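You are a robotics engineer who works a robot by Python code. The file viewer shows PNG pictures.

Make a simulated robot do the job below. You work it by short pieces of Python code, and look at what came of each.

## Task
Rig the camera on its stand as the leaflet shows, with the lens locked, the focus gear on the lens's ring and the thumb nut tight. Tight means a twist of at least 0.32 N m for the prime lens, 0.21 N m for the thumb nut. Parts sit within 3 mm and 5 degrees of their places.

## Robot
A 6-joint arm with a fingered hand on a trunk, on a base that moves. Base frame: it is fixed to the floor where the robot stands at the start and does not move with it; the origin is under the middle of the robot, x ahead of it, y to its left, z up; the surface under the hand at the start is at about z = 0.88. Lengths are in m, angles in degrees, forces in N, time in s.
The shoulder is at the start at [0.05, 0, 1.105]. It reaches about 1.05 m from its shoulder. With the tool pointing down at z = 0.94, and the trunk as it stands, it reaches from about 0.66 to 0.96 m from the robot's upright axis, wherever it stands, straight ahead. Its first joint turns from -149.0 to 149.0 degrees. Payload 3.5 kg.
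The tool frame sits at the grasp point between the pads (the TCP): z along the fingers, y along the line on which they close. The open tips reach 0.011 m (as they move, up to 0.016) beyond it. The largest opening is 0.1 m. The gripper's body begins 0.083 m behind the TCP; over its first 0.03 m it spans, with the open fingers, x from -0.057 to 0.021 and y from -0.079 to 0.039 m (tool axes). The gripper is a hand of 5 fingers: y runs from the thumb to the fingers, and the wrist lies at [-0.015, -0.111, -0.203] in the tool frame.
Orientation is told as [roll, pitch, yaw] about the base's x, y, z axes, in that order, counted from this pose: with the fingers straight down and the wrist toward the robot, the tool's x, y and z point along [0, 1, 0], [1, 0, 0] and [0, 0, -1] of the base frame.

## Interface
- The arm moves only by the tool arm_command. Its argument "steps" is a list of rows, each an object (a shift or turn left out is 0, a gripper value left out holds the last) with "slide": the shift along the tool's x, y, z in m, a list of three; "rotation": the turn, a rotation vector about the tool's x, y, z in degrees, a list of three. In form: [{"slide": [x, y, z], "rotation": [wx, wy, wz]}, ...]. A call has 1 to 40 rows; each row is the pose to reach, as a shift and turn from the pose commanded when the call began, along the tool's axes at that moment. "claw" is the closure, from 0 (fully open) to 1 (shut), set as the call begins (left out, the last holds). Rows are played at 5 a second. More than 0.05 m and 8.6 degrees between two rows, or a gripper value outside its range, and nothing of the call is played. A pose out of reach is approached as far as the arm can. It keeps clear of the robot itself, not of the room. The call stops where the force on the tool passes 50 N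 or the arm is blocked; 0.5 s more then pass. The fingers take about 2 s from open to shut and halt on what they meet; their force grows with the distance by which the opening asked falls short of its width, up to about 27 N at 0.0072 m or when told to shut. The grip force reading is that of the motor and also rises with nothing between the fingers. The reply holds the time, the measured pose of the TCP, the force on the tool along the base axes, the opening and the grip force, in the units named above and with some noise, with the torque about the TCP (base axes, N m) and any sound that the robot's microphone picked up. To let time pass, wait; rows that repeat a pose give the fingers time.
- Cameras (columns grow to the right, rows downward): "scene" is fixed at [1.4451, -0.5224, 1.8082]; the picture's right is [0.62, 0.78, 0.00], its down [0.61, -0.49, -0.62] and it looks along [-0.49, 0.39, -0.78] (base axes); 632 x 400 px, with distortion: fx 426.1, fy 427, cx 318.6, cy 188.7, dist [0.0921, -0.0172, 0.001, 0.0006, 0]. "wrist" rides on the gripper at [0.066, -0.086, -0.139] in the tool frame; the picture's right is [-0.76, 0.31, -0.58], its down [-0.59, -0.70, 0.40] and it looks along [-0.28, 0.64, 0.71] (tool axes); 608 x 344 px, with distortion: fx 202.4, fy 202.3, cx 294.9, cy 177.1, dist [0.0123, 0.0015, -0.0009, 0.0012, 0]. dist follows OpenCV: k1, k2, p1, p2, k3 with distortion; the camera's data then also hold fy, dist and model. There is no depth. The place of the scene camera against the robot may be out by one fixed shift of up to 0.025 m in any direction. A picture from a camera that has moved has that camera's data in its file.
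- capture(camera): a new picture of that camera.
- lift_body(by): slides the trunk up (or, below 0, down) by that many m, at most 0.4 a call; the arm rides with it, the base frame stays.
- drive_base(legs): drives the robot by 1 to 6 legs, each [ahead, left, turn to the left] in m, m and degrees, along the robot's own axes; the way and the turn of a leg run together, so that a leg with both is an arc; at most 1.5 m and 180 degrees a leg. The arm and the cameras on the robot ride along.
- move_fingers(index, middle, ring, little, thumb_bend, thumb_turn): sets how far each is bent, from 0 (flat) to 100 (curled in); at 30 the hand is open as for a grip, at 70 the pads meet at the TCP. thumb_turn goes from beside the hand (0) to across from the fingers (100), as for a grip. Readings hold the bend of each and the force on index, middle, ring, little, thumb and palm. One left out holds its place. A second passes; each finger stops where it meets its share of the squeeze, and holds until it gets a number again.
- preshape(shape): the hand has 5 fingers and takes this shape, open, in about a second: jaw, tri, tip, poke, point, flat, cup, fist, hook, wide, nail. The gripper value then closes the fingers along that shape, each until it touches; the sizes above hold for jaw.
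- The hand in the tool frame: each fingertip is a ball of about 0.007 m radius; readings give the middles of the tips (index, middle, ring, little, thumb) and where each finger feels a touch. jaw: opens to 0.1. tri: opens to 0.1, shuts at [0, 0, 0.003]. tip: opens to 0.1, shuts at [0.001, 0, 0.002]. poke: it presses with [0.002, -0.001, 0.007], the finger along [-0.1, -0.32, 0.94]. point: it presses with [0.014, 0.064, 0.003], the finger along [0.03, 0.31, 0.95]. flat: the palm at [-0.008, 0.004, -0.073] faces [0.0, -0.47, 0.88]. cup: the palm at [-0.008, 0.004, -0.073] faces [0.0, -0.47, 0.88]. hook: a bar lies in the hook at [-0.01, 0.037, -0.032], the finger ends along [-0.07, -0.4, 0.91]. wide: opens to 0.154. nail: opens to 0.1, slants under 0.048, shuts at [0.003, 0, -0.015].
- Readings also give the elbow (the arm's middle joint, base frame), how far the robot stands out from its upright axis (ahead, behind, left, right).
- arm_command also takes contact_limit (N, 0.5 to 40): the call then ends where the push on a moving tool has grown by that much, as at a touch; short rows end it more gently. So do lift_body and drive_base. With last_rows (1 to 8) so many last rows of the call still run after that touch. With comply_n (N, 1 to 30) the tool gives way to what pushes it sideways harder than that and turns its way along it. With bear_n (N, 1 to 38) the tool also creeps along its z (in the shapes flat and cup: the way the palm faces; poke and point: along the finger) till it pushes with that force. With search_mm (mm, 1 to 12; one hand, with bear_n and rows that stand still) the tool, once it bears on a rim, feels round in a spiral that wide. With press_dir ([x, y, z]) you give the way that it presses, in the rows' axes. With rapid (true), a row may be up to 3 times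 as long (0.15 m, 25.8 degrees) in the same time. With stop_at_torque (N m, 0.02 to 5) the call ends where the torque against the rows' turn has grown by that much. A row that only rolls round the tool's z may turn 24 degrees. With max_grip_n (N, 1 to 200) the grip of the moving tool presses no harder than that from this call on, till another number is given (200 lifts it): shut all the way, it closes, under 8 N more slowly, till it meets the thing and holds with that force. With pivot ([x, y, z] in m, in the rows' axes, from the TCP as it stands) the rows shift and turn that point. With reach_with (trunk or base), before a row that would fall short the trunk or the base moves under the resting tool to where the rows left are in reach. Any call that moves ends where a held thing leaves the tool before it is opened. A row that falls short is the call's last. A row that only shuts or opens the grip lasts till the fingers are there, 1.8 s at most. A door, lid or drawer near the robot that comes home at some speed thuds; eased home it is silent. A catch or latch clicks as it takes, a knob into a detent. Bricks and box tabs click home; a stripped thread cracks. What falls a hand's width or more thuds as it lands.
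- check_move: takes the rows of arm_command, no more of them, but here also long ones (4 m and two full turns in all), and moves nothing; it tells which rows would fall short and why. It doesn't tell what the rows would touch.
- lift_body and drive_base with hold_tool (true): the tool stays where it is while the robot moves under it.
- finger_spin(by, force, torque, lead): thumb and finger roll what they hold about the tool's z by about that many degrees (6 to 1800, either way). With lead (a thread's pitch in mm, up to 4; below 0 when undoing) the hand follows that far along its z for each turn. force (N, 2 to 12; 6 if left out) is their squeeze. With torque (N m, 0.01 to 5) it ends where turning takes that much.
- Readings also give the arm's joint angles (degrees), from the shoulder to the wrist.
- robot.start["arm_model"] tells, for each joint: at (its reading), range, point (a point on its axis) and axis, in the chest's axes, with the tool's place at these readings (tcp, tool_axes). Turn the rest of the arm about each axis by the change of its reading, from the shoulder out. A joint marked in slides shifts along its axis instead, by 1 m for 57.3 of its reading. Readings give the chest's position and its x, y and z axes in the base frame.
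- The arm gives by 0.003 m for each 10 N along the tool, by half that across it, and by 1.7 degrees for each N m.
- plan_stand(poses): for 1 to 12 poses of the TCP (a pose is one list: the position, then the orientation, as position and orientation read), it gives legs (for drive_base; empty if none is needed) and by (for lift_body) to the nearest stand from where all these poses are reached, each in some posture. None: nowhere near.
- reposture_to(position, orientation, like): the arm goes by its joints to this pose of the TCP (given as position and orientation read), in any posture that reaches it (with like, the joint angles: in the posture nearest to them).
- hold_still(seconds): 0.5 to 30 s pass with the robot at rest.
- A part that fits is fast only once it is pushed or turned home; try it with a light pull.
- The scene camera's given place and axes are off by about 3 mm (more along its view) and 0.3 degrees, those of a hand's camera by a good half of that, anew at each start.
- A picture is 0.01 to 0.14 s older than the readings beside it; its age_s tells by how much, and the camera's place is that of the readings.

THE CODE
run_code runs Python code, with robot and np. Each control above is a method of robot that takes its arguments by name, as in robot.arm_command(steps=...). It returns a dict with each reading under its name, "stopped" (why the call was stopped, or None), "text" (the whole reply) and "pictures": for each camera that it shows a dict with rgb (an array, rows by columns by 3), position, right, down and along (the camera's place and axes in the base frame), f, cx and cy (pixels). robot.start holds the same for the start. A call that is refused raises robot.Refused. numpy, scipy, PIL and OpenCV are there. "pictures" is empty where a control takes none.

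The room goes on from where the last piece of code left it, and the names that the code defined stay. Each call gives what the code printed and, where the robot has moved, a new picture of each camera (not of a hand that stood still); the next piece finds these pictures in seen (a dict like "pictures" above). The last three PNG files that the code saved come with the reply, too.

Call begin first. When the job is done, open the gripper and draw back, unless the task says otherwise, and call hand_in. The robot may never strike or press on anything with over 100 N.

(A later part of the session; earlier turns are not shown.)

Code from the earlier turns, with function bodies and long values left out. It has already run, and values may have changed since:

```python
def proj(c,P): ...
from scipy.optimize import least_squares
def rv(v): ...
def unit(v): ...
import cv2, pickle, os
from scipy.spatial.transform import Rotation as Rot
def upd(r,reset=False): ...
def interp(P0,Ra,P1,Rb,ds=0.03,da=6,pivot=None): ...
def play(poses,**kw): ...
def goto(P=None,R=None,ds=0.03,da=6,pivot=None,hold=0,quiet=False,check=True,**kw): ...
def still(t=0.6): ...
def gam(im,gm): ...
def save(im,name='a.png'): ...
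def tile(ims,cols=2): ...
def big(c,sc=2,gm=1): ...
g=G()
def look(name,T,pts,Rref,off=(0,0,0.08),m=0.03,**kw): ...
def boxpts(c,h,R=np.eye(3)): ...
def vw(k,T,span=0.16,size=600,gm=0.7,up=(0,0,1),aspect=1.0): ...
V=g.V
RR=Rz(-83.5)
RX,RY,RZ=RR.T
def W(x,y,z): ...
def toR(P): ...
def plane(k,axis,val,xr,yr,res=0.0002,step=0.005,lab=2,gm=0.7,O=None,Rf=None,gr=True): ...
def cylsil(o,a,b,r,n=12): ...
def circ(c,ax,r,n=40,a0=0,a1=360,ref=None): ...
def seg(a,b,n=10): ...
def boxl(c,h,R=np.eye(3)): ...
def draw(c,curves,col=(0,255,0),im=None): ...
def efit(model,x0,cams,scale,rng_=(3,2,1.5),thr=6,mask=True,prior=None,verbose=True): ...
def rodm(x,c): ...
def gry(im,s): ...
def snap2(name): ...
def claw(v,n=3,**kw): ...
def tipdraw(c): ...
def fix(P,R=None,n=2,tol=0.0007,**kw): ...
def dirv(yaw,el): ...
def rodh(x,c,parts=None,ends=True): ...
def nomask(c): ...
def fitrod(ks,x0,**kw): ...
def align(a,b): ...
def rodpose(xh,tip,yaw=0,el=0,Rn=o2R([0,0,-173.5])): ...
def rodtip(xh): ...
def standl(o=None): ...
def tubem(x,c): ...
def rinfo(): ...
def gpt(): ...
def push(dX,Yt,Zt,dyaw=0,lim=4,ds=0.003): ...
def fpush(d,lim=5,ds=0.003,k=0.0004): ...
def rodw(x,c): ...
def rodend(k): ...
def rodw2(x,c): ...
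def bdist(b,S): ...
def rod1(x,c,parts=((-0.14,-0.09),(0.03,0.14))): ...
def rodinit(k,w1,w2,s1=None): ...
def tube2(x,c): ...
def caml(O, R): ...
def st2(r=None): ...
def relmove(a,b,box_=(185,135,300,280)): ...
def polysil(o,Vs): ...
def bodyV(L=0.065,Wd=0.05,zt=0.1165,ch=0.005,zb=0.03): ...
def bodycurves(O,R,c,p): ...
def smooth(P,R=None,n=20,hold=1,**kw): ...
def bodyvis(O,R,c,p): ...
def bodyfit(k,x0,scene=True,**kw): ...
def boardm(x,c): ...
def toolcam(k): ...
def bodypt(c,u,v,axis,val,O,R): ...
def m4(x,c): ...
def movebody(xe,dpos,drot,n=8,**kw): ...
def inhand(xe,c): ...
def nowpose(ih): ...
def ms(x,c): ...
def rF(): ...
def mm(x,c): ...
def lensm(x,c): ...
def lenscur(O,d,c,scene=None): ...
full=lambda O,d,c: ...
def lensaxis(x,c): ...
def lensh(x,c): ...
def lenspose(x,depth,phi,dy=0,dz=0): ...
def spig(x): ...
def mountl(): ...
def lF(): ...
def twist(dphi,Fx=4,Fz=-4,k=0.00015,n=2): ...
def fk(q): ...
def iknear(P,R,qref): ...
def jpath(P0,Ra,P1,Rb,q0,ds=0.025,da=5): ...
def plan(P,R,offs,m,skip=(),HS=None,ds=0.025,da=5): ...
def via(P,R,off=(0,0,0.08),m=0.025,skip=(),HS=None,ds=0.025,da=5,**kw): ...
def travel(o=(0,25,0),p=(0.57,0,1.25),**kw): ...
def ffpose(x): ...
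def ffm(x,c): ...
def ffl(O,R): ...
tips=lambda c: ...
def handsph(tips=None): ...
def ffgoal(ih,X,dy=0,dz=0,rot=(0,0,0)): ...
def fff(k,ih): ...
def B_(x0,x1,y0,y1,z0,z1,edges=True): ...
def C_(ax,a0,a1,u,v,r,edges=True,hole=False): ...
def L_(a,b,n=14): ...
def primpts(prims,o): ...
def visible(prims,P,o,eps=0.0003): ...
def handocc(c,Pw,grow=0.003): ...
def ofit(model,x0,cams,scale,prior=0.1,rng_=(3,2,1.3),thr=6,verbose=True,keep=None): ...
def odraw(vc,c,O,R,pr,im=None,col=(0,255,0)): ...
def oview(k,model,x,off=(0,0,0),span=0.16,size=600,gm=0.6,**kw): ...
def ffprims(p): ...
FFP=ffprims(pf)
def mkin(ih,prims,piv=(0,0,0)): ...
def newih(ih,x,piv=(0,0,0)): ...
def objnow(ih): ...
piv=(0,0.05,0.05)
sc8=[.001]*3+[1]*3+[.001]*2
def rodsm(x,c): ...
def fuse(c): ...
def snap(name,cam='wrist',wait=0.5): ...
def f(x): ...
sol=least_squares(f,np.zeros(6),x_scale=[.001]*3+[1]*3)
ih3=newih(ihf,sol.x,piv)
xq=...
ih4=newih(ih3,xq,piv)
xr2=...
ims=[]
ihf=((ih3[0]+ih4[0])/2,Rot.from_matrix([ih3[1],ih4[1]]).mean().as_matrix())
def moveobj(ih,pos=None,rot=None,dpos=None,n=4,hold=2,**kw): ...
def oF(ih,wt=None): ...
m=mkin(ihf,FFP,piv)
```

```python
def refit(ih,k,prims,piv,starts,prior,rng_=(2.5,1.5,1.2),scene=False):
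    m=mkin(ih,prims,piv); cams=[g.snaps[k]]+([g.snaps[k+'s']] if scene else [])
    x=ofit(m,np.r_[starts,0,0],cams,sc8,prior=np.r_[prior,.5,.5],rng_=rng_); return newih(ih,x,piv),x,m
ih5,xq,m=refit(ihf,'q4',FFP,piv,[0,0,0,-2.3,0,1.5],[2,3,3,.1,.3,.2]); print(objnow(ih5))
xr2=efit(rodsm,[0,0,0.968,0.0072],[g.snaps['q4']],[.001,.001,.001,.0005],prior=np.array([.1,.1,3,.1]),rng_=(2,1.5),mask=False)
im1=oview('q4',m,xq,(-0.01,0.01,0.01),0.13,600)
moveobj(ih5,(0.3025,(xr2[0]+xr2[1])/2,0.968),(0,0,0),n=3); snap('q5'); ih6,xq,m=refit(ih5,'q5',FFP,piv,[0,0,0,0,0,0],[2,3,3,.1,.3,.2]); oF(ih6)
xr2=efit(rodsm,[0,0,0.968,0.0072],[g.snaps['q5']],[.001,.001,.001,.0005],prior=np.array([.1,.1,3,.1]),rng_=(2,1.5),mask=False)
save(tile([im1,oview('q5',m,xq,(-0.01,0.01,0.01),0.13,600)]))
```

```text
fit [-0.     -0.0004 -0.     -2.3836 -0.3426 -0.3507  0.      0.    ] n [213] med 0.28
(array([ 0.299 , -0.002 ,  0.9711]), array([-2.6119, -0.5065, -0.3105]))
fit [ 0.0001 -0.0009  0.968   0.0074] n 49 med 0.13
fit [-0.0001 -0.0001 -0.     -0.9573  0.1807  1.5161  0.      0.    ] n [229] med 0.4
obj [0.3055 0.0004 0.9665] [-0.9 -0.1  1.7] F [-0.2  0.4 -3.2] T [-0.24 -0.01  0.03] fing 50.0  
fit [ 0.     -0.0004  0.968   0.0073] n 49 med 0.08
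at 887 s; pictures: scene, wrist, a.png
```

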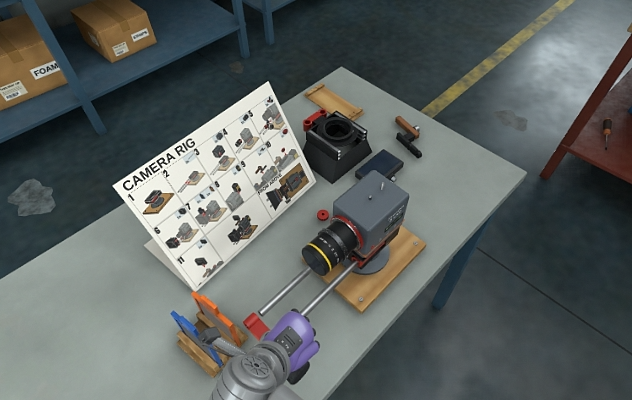

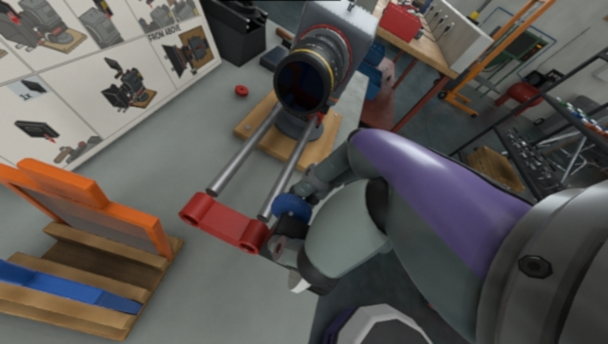

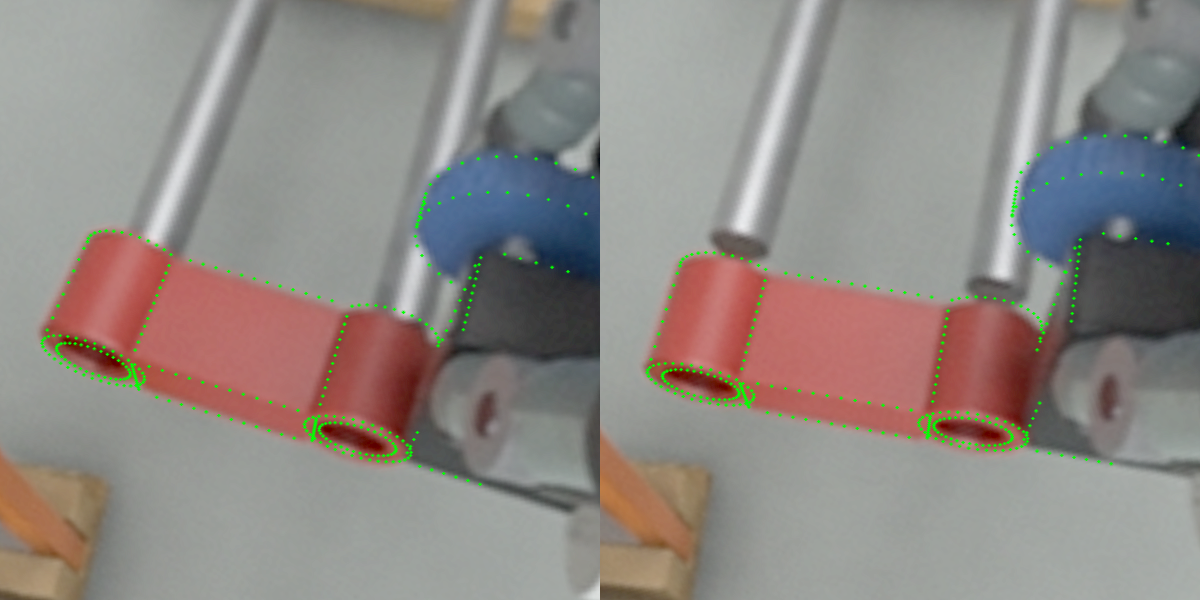

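```python
moveobj(ih6,None,(0,0,0.4),dpos=(-0.002,-0.0003,0.0018),n=2,hold=1); oF(ih6)
r=play(interp(g.cP,g.cR,g.cP-RX*0.018,g.cR,0.002),contact_limit=3); snap('q6'); oF(ih6)
ih7,xq,m=refit(ih6,'q6',FFP,piv,[0,0,0,0,0,0],[2,3,3,.1,.3,.2]); oF(ih7)
save(tile([oview('q6',m,xq,(-0.01,0.01,0.01),0.13,600)],1))
```

```text
obj [ 0.3018 -0.0014  0.9699] [0.1 0.4 0.1] F [-0.3 -0.5 -2.6] T [-0.12  0.04 -0.01] fing 50.0  
obj [ 0.2948 -0.0015  0.9701] [-0.   0.1  0.3] F [ 2.   0.1 -3. ] T [-0.21  0.02 -0.1 ] fing 52.2  
fit [ 0.0013  0.0004 -0.      0.1303 -0.3706  0.2953  0.      0.    ] n [206] med 0.27
obj [ 0.2967 -0.0009  0.9699] [ 0.1 -0.3  0.6] F [ 2.   0.1 -3. ] T [-0.21  0.01 -0.1 ] fing 52.2
at 889 s; pictures: scene, wrist, a.png
```

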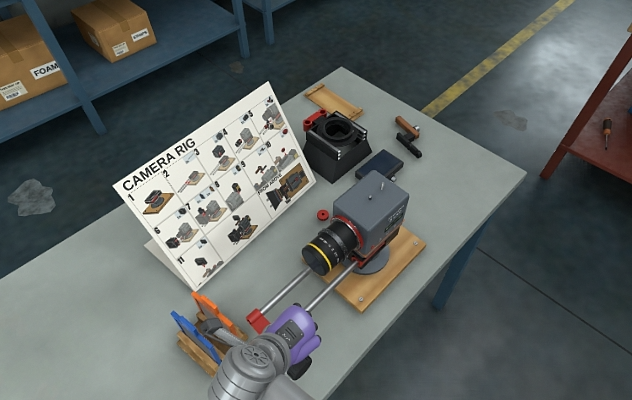

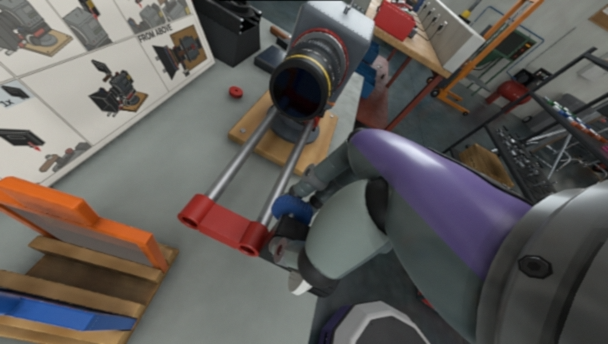

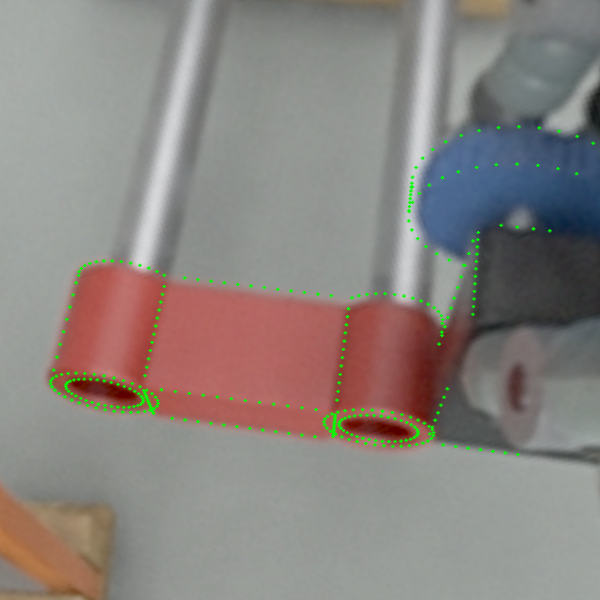

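```python
import inspect
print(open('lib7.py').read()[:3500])
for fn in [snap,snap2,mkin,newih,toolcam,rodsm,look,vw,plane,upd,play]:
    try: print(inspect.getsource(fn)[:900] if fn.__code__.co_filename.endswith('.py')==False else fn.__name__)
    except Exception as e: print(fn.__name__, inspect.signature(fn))
print({k:(toR(b['c']).round(3),b['h'].round(3)) for k,b in g.obs.items()})
```

```text
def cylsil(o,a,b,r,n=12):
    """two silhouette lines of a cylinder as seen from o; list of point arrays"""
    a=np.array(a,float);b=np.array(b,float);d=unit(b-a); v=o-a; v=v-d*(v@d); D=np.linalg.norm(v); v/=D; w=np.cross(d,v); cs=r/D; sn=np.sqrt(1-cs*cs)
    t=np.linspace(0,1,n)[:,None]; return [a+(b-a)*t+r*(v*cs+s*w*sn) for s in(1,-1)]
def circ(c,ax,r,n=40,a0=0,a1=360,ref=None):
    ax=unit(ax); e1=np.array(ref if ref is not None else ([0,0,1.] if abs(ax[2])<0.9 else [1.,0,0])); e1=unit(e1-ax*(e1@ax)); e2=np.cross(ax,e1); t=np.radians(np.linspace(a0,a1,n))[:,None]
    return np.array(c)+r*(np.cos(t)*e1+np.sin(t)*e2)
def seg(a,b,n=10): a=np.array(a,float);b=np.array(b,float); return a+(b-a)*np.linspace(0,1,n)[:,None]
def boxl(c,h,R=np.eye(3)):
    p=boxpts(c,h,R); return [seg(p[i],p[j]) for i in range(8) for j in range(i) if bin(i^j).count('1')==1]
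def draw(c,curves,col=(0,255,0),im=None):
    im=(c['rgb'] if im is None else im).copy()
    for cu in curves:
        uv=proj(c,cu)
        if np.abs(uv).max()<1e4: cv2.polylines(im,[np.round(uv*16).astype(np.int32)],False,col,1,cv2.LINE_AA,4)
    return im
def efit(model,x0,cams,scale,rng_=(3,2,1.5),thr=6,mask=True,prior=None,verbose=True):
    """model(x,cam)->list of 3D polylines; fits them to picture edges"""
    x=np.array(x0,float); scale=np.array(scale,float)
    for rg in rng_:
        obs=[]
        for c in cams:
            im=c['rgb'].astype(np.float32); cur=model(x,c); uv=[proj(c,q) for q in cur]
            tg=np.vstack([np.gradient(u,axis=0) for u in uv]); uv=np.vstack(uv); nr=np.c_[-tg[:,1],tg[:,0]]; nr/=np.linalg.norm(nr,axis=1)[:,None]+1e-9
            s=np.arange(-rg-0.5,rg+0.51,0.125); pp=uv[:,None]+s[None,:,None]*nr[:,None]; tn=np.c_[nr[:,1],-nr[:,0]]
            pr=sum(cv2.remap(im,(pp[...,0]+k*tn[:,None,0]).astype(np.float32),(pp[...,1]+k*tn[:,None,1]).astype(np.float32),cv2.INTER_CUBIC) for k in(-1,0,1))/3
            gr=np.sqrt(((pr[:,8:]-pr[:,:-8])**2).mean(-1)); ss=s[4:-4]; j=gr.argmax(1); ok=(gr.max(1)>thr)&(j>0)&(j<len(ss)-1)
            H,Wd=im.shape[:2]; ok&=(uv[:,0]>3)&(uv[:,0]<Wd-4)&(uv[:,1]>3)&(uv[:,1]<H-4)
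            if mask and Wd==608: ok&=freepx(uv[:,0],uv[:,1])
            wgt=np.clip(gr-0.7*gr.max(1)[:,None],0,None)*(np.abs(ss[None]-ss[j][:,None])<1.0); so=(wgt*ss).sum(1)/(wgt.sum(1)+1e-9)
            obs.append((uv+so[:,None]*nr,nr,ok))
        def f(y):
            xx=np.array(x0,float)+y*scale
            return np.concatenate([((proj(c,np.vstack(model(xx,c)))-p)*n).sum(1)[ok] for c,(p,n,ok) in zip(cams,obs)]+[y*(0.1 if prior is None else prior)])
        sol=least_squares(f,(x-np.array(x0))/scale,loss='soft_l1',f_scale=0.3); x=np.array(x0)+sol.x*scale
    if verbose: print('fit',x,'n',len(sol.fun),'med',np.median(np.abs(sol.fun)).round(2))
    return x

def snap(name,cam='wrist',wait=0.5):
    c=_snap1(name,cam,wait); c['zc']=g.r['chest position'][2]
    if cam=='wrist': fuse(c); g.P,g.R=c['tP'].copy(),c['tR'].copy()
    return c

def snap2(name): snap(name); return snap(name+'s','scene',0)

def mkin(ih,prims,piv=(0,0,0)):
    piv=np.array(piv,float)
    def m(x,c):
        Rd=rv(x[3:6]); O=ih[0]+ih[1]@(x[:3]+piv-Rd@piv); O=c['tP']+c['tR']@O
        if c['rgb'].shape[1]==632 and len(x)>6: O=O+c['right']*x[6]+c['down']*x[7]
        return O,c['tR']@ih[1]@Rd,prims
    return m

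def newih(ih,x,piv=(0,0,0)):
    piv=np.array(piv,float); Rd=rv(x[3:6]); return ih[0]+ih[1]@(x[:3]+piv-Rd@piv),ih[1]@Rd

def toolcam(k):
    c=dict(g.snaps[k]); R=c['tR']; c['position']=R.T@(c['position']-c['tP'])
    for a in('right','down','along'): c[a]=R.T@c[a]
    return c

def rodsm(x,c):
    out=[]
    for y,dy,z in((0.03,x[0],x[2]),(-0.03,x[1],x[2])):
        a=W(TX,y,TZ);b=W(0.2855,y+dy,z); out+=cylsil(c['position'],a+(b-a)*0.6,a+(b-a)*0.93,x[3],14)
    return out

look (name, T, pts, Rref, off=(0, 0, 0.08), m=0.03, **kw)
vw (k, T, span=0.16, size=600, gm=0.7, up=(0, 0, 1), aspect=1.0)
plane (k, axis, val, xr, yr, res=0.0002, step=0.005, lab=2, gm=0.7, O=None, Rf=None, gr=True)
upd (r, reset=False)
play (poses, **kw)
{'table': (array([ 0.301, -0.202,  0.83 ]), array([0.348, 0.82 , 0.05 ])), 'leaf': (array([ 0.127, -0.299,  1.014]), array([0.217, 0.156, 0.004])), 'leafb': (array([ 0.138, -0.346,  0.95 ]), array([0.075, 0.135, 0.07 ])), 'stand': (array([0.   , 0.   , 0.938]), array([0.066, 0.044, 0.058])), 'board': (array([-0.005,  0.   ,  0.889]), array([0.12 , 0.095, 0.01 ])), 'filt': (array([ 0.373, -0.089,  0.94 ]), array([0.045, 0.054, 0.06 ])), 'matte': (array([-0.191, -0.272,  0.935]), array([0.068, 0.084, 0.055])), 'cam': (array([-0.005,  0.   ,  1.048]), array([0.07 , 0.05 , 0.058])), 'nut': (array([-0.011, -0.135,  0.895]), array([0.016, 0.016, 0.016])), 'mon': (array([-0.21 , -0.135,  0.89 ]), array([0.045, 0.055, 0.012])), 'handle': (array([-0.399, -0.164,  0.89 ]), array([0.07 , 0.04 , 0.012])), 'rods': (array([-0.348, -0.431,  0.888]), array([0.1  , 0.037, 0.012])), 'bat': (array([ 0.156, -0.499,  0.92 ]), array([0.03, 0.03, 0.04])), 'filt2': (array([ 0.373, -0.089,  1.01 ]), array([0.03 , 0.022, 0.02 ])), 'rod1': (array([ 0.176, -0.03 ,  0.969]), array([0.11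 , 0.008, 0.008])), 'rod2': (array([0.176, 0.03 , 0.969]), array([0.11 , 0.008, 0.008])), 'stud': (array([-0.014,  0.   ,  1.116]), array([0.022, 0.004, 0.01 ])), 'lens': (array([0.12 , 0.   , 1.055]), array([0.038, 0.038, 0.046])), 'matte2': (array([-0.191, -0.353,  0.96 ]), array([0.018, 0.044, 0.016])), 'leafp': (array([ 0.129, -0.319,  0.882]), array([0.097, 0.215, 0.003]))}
at 889 s; pictures: none, as the robot has not moved
```

```python
still(0.6); oF(ih7)
moveobj(ih7,dpos=(0.003,0,0),n=3); still(0.6); oF(ih7)
snap2('f20')
print(g.r['joint angles'], g.r['fingertips'])
m=mkin(ih7,FFP,piv)
c=g.snaps['f20']; O,R,pr=m(np.zeros(8),c)
v=vw('f20',O,0.14,800,0.6)
im=odraw(v,c,O,R,pr)
rods=[]
for y in (0.03,-0.0305):
    rods+=cylsil(c['position'],W(0.2,y,0.968),W(0.2855,y,0.968),0.0075)+[circ(W(0.2855,y,0.968),RX,0.0075)]
im=draw(v,rods,(255,0,0),im)
save(tile([v['rgb'][:, 50:750],im[:,50:750]]))
print(toR(c['position']))
```

```text
obj [ 0.2968 -0.0007  0.9695] [ 0.2 -0.3  0.6] F [ 2.   0.4 -2.9] T [-0.17  0.02 -0.09] fing 47.7  
obj [ 0.2995 -0.0009  0.9704] [ 0.2 -0.2  0.6] F [-0.3 -0.1 -3.5] T [-0.18 -0.01  0.02] fing 47.3  
[-12.0, 91.5, 0.0, 12.6, -40.1, -84.7, 105.7] [[0.0099, 0.0151, 0.0042], [-0.008, 0.0142, 0.0028], [-0.0229, -0.0192, -0.0551], [-0.0317, -0.0164, -0.0632], [-0.0002, -0.0256, 0.0031]]
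[0.3777 0.0222 1.1718]
at 892 s; pictures: scene, wrist, a.png
```

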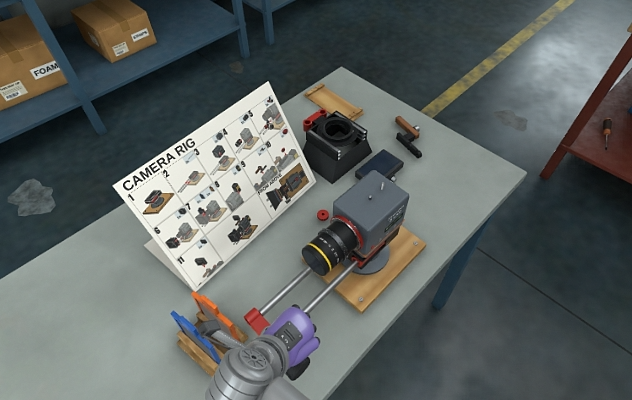

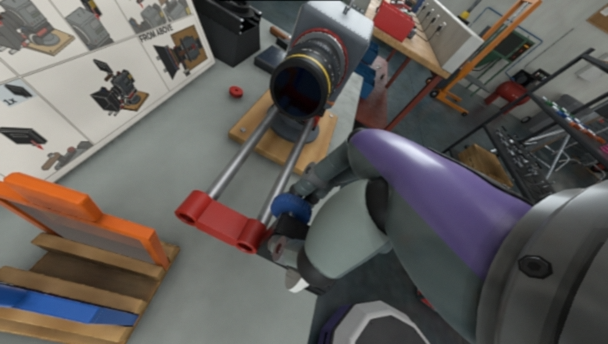

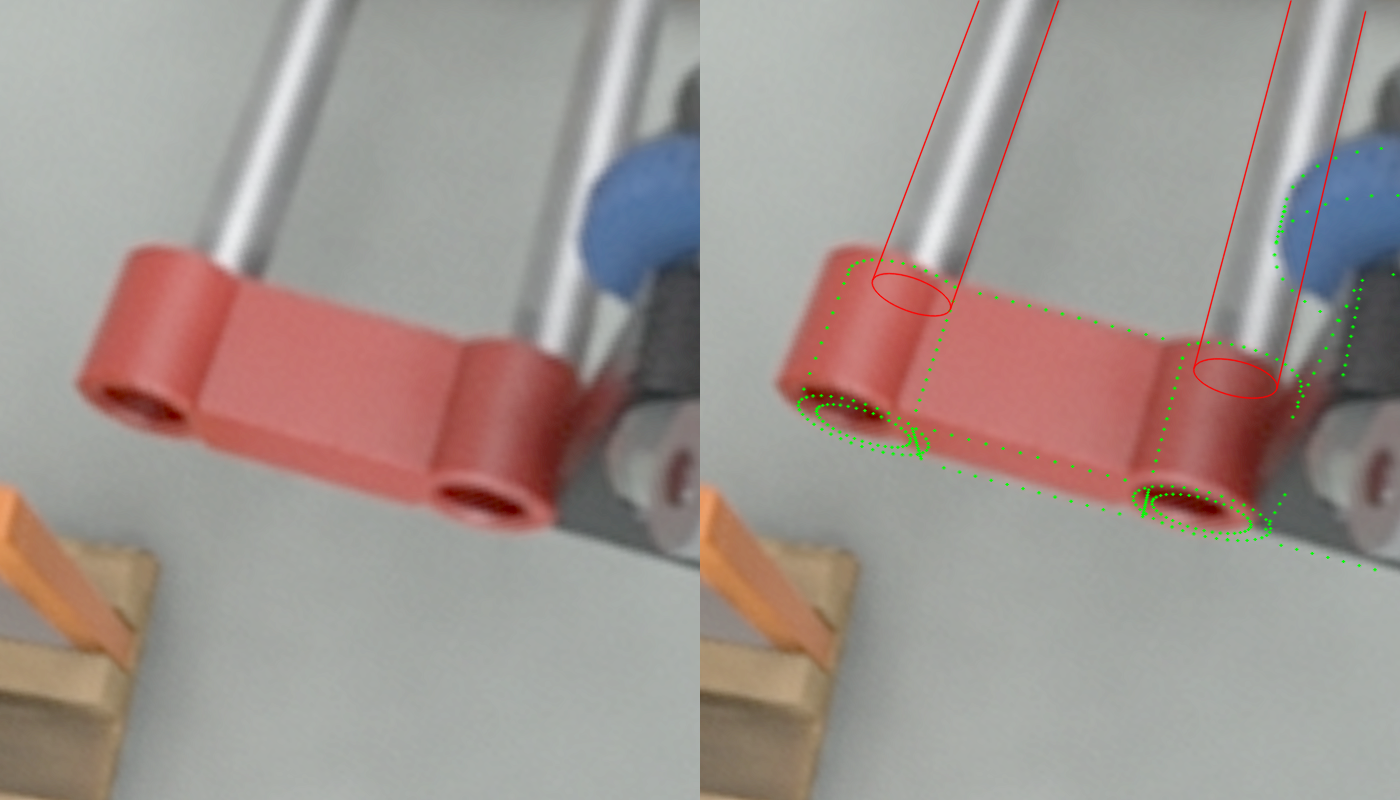

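```python
print(sc8)
ih8,x,m=refit(ih7,'f20',FFP,piv,[0,0,0,-3,0,0],[1,1,1,.1,.5,.5],rng_=(3,2,1.3))
print(objnow(ih8))
still(2.0); snap2('f21')
ih9,x,m=refit(ih8,'f21',FFP,piv,[0,0,0,0,0,0],[1,1,1,.1,.5,.5],rng_=(2.5,1.5,1.2))
print(objnow(ih9)); st2()
print(g.r['touch'])
c=g.snaps['f21']; O,R,pr=m(x,c)
v=vw('f21',O+R@[0,0.02,0.01],0.16,700,0.6)
im=odraw(v,c,O,R,pr)
rods=[]
for y in (0.03,-0.0305):
    rods+=cylsil(c['position'],W(0.2,y,0.968),W(0.2855,y,0.968),0.0075)+[circ(W(0.2855,y,0.968),RX,0.0075)]
im=draw(v,rods,(255,0,0),im)
save(tile([v['rgb'],im]))
```

```text
[0.001, 0.001, 0.001, 1, 1, 1, 0.001, 0.001]
fit [-0.0008 -0.0011 -0.0009 -2.4972  0.2942  0.2798  0.      0.    ] n [250] med 0.48
(array([ 0.2983, -0.0035,  0.9709]), array([-2.3107,  0.0722,  0.8056]))
fit [-0.0005 -0.0003 -0.     -0.377  -0.0303  2.2096  0.      0.    ] n [202] med 0.39
(array([ 0.2997, -0.0041,  0.9713]), array([-2.6827,  0.084 ,  3.0158]))
894.7 [ 1.1795 -0.4018  1.0256] [-0.05, -0.1, -3.48] [0.03, 0.01, 0.0] [9.9, 13.8, 0.1, 0.0, 23.7, 0.2] [0.0035, 0.0032, None, None, 0.0026]
[[0.0113, 0.009, 0.0035], [-0.0059, 0.0099, 0.0032], None, None, [0.0003, -0.02, 0.0026]]
at 895 s; pictures: scene, wrist, a.png
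```

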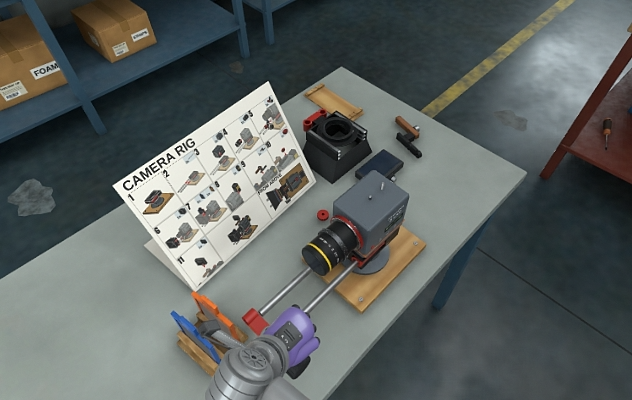

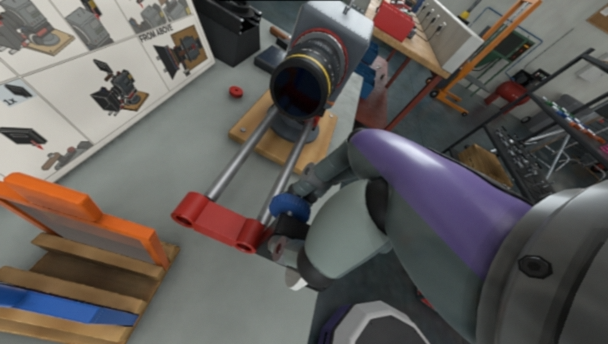

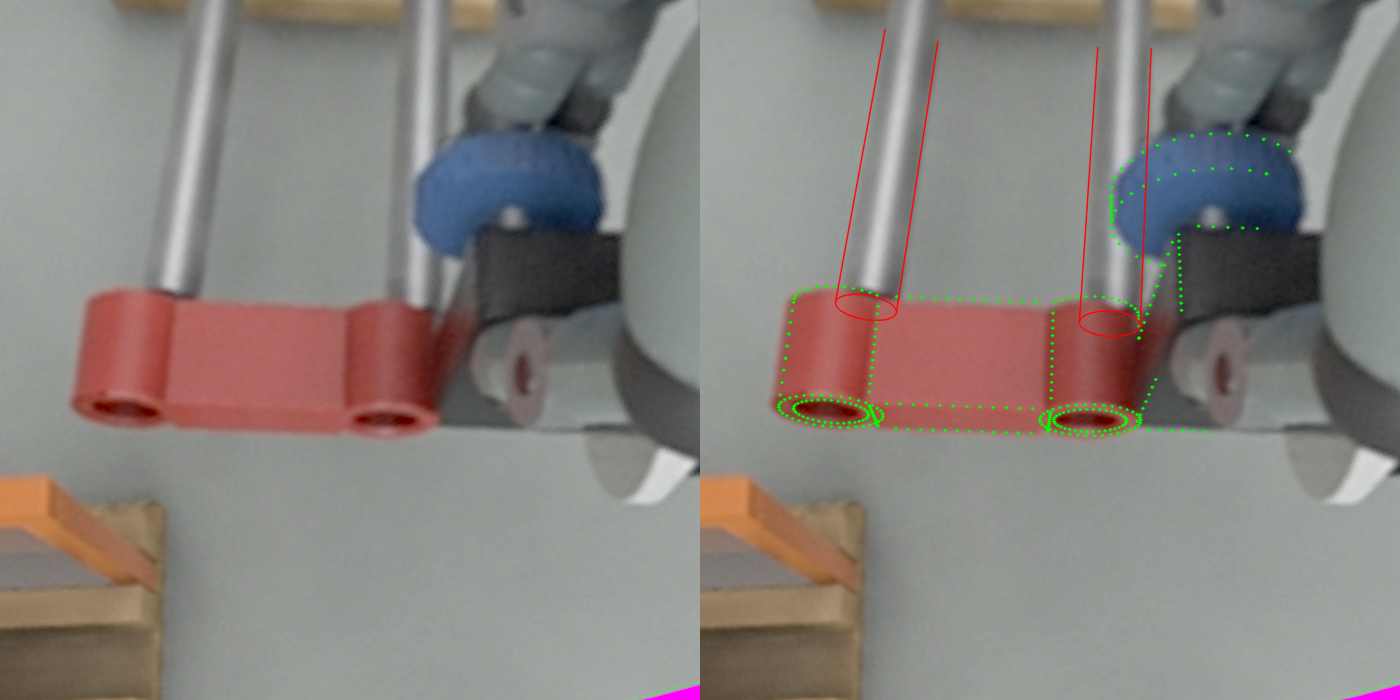

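```python
for b in FFP: print({k:(np.round(v,4) if k in('c','h') else v) for k,v in b.items() if k in('c','h','cyl','hole','edges')}, '' if 'R' not in b else b['R'][:,2])
pg=np.array([0,0.0477,0.054])
for k in ['f20','f21']:
    best=[]
    for r0 in (-2,-4,-6,-8):
        m=mkin(ih7,FFP,pg); x=ofit(m,np.r_[0,0,0,r0,0,0,0,0],[g.snaps[k]],sc8,prior=np.r_[1,1,1,.05,.5,.5,.5,.5],rng_=(2.5,1.5,1.2))
O,R=ih9
print('FF axes in tool',R.round(3),O)
for nm,p in dict(gear=[-0.016,0.0477,0.054],blk=[-0.0055,0.078,0.059],blk2=[-0.0055,0.07,0.045],thumb=None).items():
    if p is not None: print(nm,O+R@np.array(p))
for t in g.r['touch']:
    if t: print('touch in FF',R.T@(np.array(t)-O))
for t in ([-0.028,0.058,0],[-0.027,0.03,0.006],[-0.027,0.015,0.003],[-0.027,0.008,0],[-0.025,-0.012,-0.022],[-0.0229,-0.0192,-0.0551]): print(t,R.T@(np.array(t)-O))
print(g.r['bend'])
```

```text
{'c': array([0.  , 0.03, 0.  ]), 'h': array([0.0118, 0.0118, 0.0133]), 'cyl': True, 'edges': True, 'hole': False} [1. 0. 0.]
{'c': array([ 0.  , -0.03,  0.  ]), 'h': array([0.0118, 0.0118, 0.0133]), 'cyl': True, 'edges': True, 'hole': False} [1. 0. 0.]
{'c': array([0.  , 0.03, 0.  ]), 'h': array([0.0085, 0.0085, 0.0133]), 'cyl': True, 'edges': True, 'hole': True} [1. 0. 0.]
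{'c': array([ 0.  , -0.03,  0.  ]), 'h': array([0.0085, 0.0085, 0.0133]), 'cyl': True, 'edges': True, 'hole': True} [1. 0. 0.]
{'c': array([ 0.    ,  0.    , -0.0021]), 'h': array([0.0133, 0.0205, 0.0094]), 'edges': True} [0. 0. 1.]
{'c': array([0.0039, 0.0595, 0.0269]), 'h': array([0.0095, 0.0186, 0.0319]), 'edges': True} [0. 0. 1.]
{'c': array([-0.0124,  0.0477,  0.0541]), 'h': array([0.0183, 0.0183, 0.0035]), 'cyl': True, 'edges': True, 'hole': False} [1. 0. 0.]
{'c': array([0.0035, 0.0855, 0.018 ]), 'h': array([0.03  , 0.03  , 0.0045]), 'cyl': True, 'edges': False, 'hole': False} [0. 1. 0.]
fit [-0.0012 -0.0001 -0.0007 -3.1426  0.1503  0.7987  0.      0.    ] n [232] med 0.4
fit [-0.0009 -0.0011 -0.0012 -2.4411  0.3232  0.3101  0.      0.    ] n [246] med 0.43
fit [-0.0002  0.0002  0.0013 -4.9801  0.4185  1.0896  0.      0.    ] n [198] med 0.33
fit [-0.0005  0.0006  0.0005 -8.5161  0.5871  2.264   0.      0.    ] n [146] med 0.26
fit [-0.0024 -0.0011 -0.0026 -1.1099 -0.6278  1.5536  0.      0.    ] n [191] med 0.4
fit [-0.0009 -0.0006  0.0004 -4.0269  0.0324  2.6611  0.      0.    ] n [198] med 0.26
fit [-0.0009 -0.0014 -0.0003 -3.541   0.1883 -0.6435  0.      0.    ] n [162] med 0.3
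fit [ 0.0006 -0.0013  0.0022 -5.1202  0.374  -0.9375  0.      0.    ] n [127] med 0.28
FF axes in tool [[-0.044 -0.974  0.222]
 [-0.999  0.049  0.017]
 [-0.027 -0.221 -0.975]] [ 0.0369 -0.0097  0.0664]
gear [0.0031 0.0095 0.0037]
blk [-0.0257  0.0006 -0.0082]
blk2 [-0.0211 -0.      0.0072]
touch in FF [-0.0158  0.0397  0.056 ]
touch in FF [-0.016   0.0566  0.0525]
touch in FF [0.0136 0.0492 0.0539]
[-0.028, 0.058, 0] [-0.0629  0.0812  0.0515]
[-0.027, 0.03, 0.006] [-0.0352  0.0775  0.0454]
[-0.027, 0.015, 0.003] [-0.0201  0.0775  0.0481]
[-0.027, 0.008, 0] [-0.013   0.0778  0.0509]
[-0.025, -0.012, -0.022] [0.0074 0.0797 0.0724]
[-0.0229, -0.0192, -0.0551] [0.0155 0.0846 0.105 ]
[64.0, 64.0, 100.0, 100.0, 55.0, 100.0]
at 895 s; pictures: none, as the robot has not moved
```

```python
src=r'''
def silpts(prims,o,n=48):
    """convex-part outlines: list of 3D point sets whose projected hulls make the silhouette"""
    out=[]
    for b in prims:
        if 'line' in b or b.get('hole'): continue
        if b.get('cyl'):
            e1,e2,ax=b['R'].T; t=np.linspace(0,2*np.pi,n,endpoint=False)[:,None]; r=b['h'][0]*(np.cos(t)*e1+np.sin(t)*e2)
            out.append(np.vstack([b['c']+ax*b['h'][2]+r,b['c']-ax*b['h'][2]+r]))
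        else: out.append(boxpts(b['c'],b['h'],b['R']))
    return out
def sdist(c,O,R,prims,uv):
    """signed pixel distance of uv to the union of the projected prims"""
    D=np.full(len(uv),1e9)
    for P in silpts(prims,None):
        q=proj(c,O+P@R.T); h=cv2.convexHull(q.astype(np.float32),returnPoints=False)[:,0]; q=q[h]
        e=np.roll(q,-1,0)-q; L=np.linalg.norm(e,axis=1); k=L>1e-6; q=q[k];e=e[k]/L[k,None]; nr=np.c_[e[:,1],-e[:,0]]
        if ((q.mean(0)-q)*nr).sum(1).mean()>0: nr=-nr
        D=np.minimum(D,((uv[:,None]-q[None])*nr[None]).sum(-1).max(1))
    return D
def colmap(im,col):
    im=im.astype(np.float32); r,g_,b=im[...,0],im[...,1],im[...,2]
    return {'red':r-(g_+b)/2,'blue':b-r,'orange':r-b,'dark':255-im.mean(-1)}[col]
def contour(c,col,thr,seed,up=4):
    M=cv2.resize(colmap(c['rgb'],col),None,fx=up,fy=up,interpolation=cv2.INTER_CUBIC)>thr
    n,lab=cv2.connectedComponents(M.astype(np.uint8)); s=np.round((np.array(seed)+0.5)*up-0.5).astype(int); l=lab[s[1],s[0]]
    if l==0: return np.zeros((0,2))
    cs,_=cv2.findContours((lab==l).astype(np.uint8),cv2.RETR_EXTERNAL,cv2.CHAIN_APPROX_NONE); q=max(cs,key=len)[:,0].astype(float)
    return ((q+0.5)/up-0.5)[::3]
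'''
open('lib10.py','w').write(src); exec(src)
CL=[FFP[0],FFP[1],FFP[4]]; GE=[FFP[6]]
def fffit(k,ih,verbose=True,pw=(1.5,1.5,1.5,.05,.6,.4)):
    c=g.snaps[k]; m=mkin(ih,FFP,pg); O,R,_=m(np.zeros(6),c)
    a=contour(c,'red',38,proj(c,O+R@np.array([0,0,0.007])).ravel()); b=contour(c,'blue',25,proj(c,O+R@np.array([-0.012,0.040,0.070])).ravel())
    nb=proj(c,O+R@np.array([0,0.036,0.0])).ravel(); ey=unit(np.r_[nb-proj(c,O).ravel(),0])[:2]
    a=a[(a-nb)@ey<0]
    gb=proj(c,O+R@np.array([-0.012,0.05,0.07])).ravel(); ex=unit(np.r_[proj(c,O+R@np.array([0.01,0.05,0.07])).ravel()-gb,0])[:2]
    b=b[((b-gb)@ex<1.0)]
    sc=np.array([.001]*3+[1]*3)
    def f(y):
        O,R,_=m(y*sc,c); return np.r_[sdist(c,O,R,CL,a),sdist(c,O,R,GE,b),y*np.array(pw)]
    s=least_squares(f,np.zeros(6),loss='soft_l1',f_scale=0.5,diff_step=None,x_scale=1.0,max_nfev=25); x=s.x*sc
    if verbose: print(k,'x',(x/sc).round(2),'n',len(a),len(b),'med',np.median(np.abs(s.fun)).round(2))
    return newih(ih,x,pg),x,m,(a,b)
i20,x,m,ab=fffit('f20',ih7); i21,x,m,ab=fffit('f21',ih7)
c=g.snaps['f21']; O,R,pr=m(x,c); v=vw('f21',O+R@[0,0.02,0.01],0.16,700,0.6); im=odraw(v,c,O,R,pr)
B=big(c,5)[850:1400,800:1650].copy()
for p in np.vstack(ab): cv2.circle(B,(int((p[0]+.5)*5-800),int((p[1]+.5)*5-850)),1,(0,255,0),-1)
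save(tile([im,B[:,:700]]))
print(objnow(i21))
```

```text
f20 x [-3.15 -1.11 -3.12 -3.48 -2.35 -0.29] n 237 54 med 0.23
f21 x [-3.84 -1.97 -4.76 -4.35 -2.    2.56] n 270 52 med 0.29
(array([ 0.2993, -0.0061,  0.9686]), array([-4.1576, -2.2385,  3.0768]))
at 895 s; pictures: a.png
```

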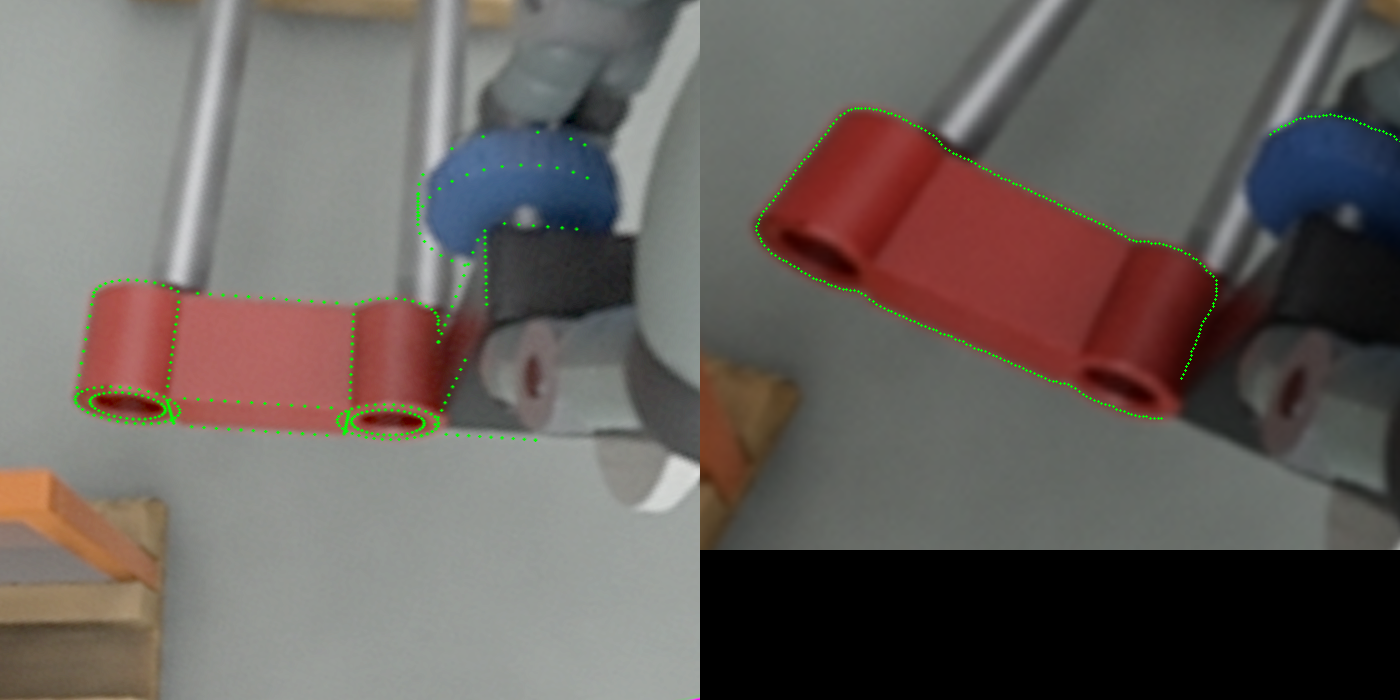

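```python
ks=[k for k in g.snaps if k.startswith('f') and not k.endswith('s')]; print(ks)
ims=[]
for k in ks[-6:]:
    c=g.snaps[k]; B=gam(cv2.resize(c['rgb'][160:300,155:345],None,fx=3.5,fy=3.5,interpolation=cv2.INTER_CUBIC),0.6)
    for u in range(160,345,10): cv2.line(B,(int((u-155+.5)*3.5),0),(int((u-155+.5)*3.5),490),(0,255,255),1) if u%20==0 else None
    for v_ in range(160,300,20): cv2.line(B,(0,int((v_-160+.5)*3.5)),(665,int((v_-160+.5)*3.5)),(0,255,255),1)
    cv2.putText(B,k,(5,20),0,0.7,(255,255,0),2); ims.append(B); print(k,np.array(c['tips'])[[0,1,4]].round(4).tolist())
save(tile(ims[-4:],2))
```

```text
['f1', 'f2', 'f20', 'f21']
f1 [[0.0056, 0.0109, 0.0028], [-0.0114, 0.01, 0.0042], [0.0004, -0.0138, 0.003]]
f2 [[0.0056, 0.0109, 0.0028], [-0.0114, 0.01, 0.0042], [0.0004, -0.0138, 0.003]]
f20 [[0.0099, 0.0151, 0.0042], [-0.008, 0.0142, 0.0028], [-0.0002, -0.0256, 0.0031]]
f21 [[0.011, 0.0132, 0.0037], [-0.005, 0.0142, 0.0038], [-0.0002, -0.0256, 0.0031]]
at 895 s; pictures: a.png
```

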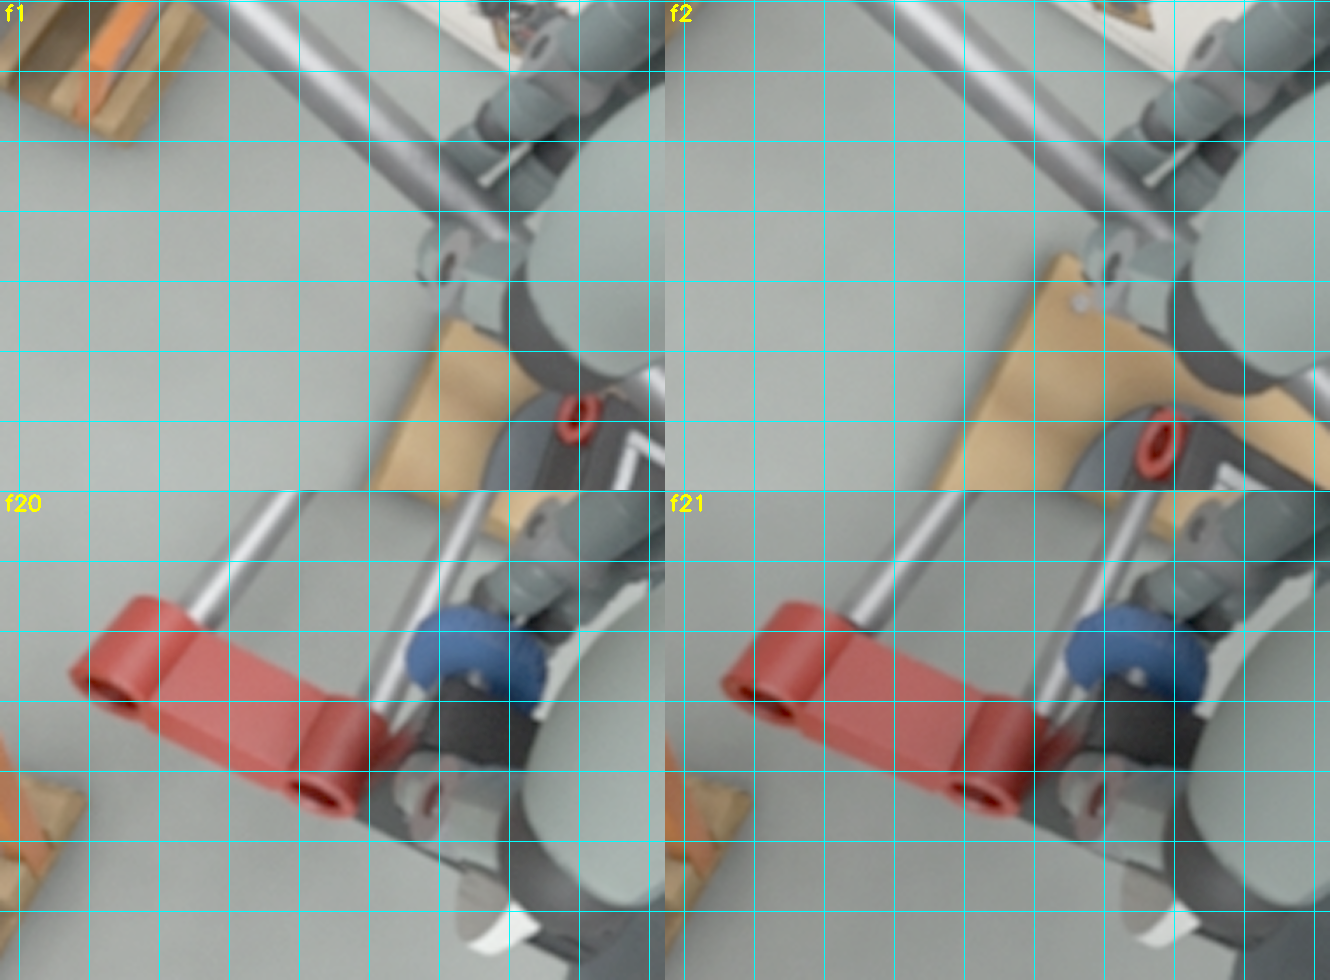

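```python
def fffit(k,ih,verbose=True,pw=(1.0,1.0,2.0,.05,.3,.1)):
    c=g.snaps[k]; m=mkin(ih,FFP,pg); O,R,_=m(np.zeros(6),c)
    a=contour(c,'red',38,proj(c,O+R@np.array([0,0,0.007])).ravel()); b=contour(c,'blue',25,proj(c,O+R@np.array([-0.012,0.040,0.070])).ravel())
    nb=proj(c,O+R@np.array([0,0.036,0.0])).ravel(); ey=unit(np.r_[nb-proj(c,O).ravel(),0])[:2]
    a=a[(a-nb)@ey<0]
    gb=proj(c,O+R@np.array([-0.012,0.05,0.07])).ravel(); ex=unit(np.r_[proj(c,O+R@np.array([0.01,0.05,0.07])).ravel()-gb,0])[:2]
    b2=b[((b-gb)@ex<1.0)|((b-gb)@ey<-12)&((b-gb)@ex<9)]
    sc=np.array([.001]*3+[1]*3)
    def f(y):
        O,R,_=m(y[:6]*sc,c); return np.r_[sdist(c,O,R,CL,a)+y[6],sdist(c,O,R,GE,b2)+y[7],y[:6]*np.array(pw),y[6:]*0.5]
    s=least_squares(f,np.zeros(8),loss='soft_l1',f_scale=0.5,max_nfev=25); x=s.x[:6]*sc
    if verbose: print(k,'x',s.x.round(2),'n',len(a),len(b2),'med',np.median(np.abs(s.fun)).round(2))
    return newih(ih,x,pg),x,m,(a,b2)
i21,x,m,ab=fffit('f21',ih7); print(objnow(i21))
smooth(g.cP+RX*0.006,n=3,max_grip_n=15,claw=1.0); st2(); print(g.r['fingertips'])
for i in range(3):
    still(1.0); snap('g%d'%i,wait=0); st2(); print(np.array(g.r['fingertips'])[[0,1,4]].tolist())
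ii=i21
for i in range(3):
    ii,x,m,ab=fffit('g%d'%i,i21); print(objnow(ii))
```

```text
f21 x [-2.4  -2.27 -0.08 -3.48 -2.5   2.16  0.7   1.8 ] n 270 62 med 0.14
(array([ 0.3009, -0.0056,  0.9726]), array([-3.2812, -2.7338,  2.6782]))
895.7 [ 1.1799 -0.408   1.0275] [-0.3, -1.1, -3.1] [0.06, 0.0, 0.01] [9.2, 6.9, 0.0, 0.0, 16.1, 0.0] [0.0029, 0.0026, None, None, 0.0027]
[[0.0094, 0.0133, 0.0036], [-0.0102, 0.0136, 0.0033], [-0.0229, -0.0192, -0.0551], [-0.0317, -0.0164, -0.0632], [-0.0001, -0.0261, 0.0031]]
896.7 [ 1.1805 -0.4084  1.0268] [-0.08, -0.07, -3.39] [0.05, 0.06, 0.0] [9.0, 6.3, 0.0, 0.0, 15.4, 0.1] [0.0025, 0.0032, None, None, 0.0034]
[[0.0094, 0.0133, 0.0036], [-0.0104, 0.014, 0.0043], [-0.0001, -0.0261, 0.0031]]
897.7 [ 1.1805 -0.4084  1.0268] [0.21, 0.07, -3.18] [0.04, 0.07, -0.03] [9.1, 6.2, 0.0, 0.0, 15.4, 0.1] [0.0025, 0.0027, None, None, 0.003]
[[0.0094, 0.0133, 0.0036], [-0.0104, 0.014, 0.0043], [-0.0001, -0.0261, 0.0031]]
898.7 [ 1.1805 -0.4084  1.0268] [0.22, -0.08, -3.33] [0.04, 0.01, 0.03] [9.0, 6.3, 0.1, 0.0, 15.4, 0.0] [0.0034, 0.003, None, None, 0.0036]
[[0.0094, 0.0133, 0.0036], [-0.0104, 0.014, 0.0043], [-0.0001, -0.0261, 0.0031]]
g0 x [ 0.98  1.   -0.14  0.57  0.09 -2.41  0.59  1.82] n 223 53 med 0.15
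(array([ 0.3063, -0.0039,  0.9729]), array([-2.5903, -2.6838,  0.2277]))
g1 x [ 0.98  0.93 -0.12  0.61  0.09 -2.41  0.47  1.72] n 224 53 med 0.15
(array([ 0.3063, -0.0039,  0.9729]), array([-2.5476, -2.6773,  0.2333]))
g2 x [ 0.82  1.04 -0.12  0.51 -0.03 -2.35  0.54  1.83] n 222 53 med 0.15
(array([ 0.3063, -0.0039,  0.973 ]), array([-2.6471, -2.7966,  0.2937]))
at 899 s; pictures: scene, wrist
```

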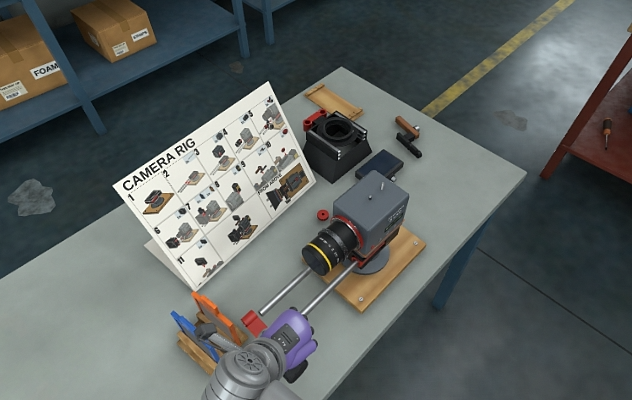

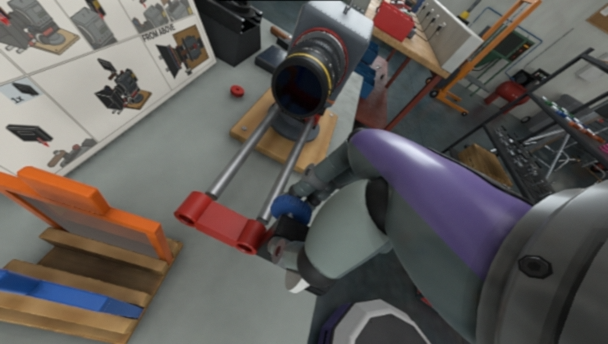

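```python
snap2('g3')
ia,x,m,ab=fffit('g3',ii); print(objnow(ia))
ib,x,m=refit(ia,'g3',FFP,pg,[0,0,0,0,0,0],[.5,.5,.8,.1,.1,.1],rng_=(2,1.5,1.2),scene=True); print(objnow(ib))
ic,x2,m2=refit(newih(ia,np.array([0,0,-0.002,0,2.5,0]),pg),'g3',FFP,pg,[0,0,0,0,0,0],[.5,.5,.8,.1,.1,.1],rng_=(2,1.5,1.2),scene=True); print(objnow(ic))
c=g.snaps['g3']; O,R,pr=m(x,c); v=vw('g3',O+R@[0,0.02,0.01],0.16,700,0.6); im=odraw(v,c,O,R,pr)
rods=[]
for y in (0.03,-0.0305):
    rods+=cylsil(c['position'],W(0.2,y,0.968),W(0.2855,y,0.968),0.0075)+[circ(W(0.2855,y,0.968),RX,0.0075)]
im=draw(v,rods,(255,0,0),im)
c2=g.snaps['g3s']; O,R,pr=m(x,c2); v2=vw('g3s',O+R@[0,0.02,0.01],0.2,700,0.6); im2=odraw(v2,c2,O,R,pr)
save(tile([v['rgb'],im,v2['rgb'],im2]))
```

```text
g3 x [ 0.36  0.28 -0.1  -0.19  0.35  0.07  0.64  1.45] n 227 56 med 0.14
(array([ 0.3064, -0.0037,  0.9731]), array([-2.8367, -2.4419,  0.3478]))
fit [ 0.0011  0.0005 -0.003  -0.3613  2.6904  0.2861 -0.0004  0.0012] n [226, 121] med 0.32
(array([ 0.3054, -0.0037,  0.9704]), array([-3.2111,  0.254 ,  0.5594]))
fit [ 0.0005  0.0008 -0.0009 -0.5625  0.1873  0.8961 -0.0004  0.001 ] n [249, 117] med 0.41
(array([ 0.3052, -0.0036,  0.9705]), array([-3.4059,  0.2657,  1.1774]))
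at 899 s; pictures: scene, wrist, a.png
```

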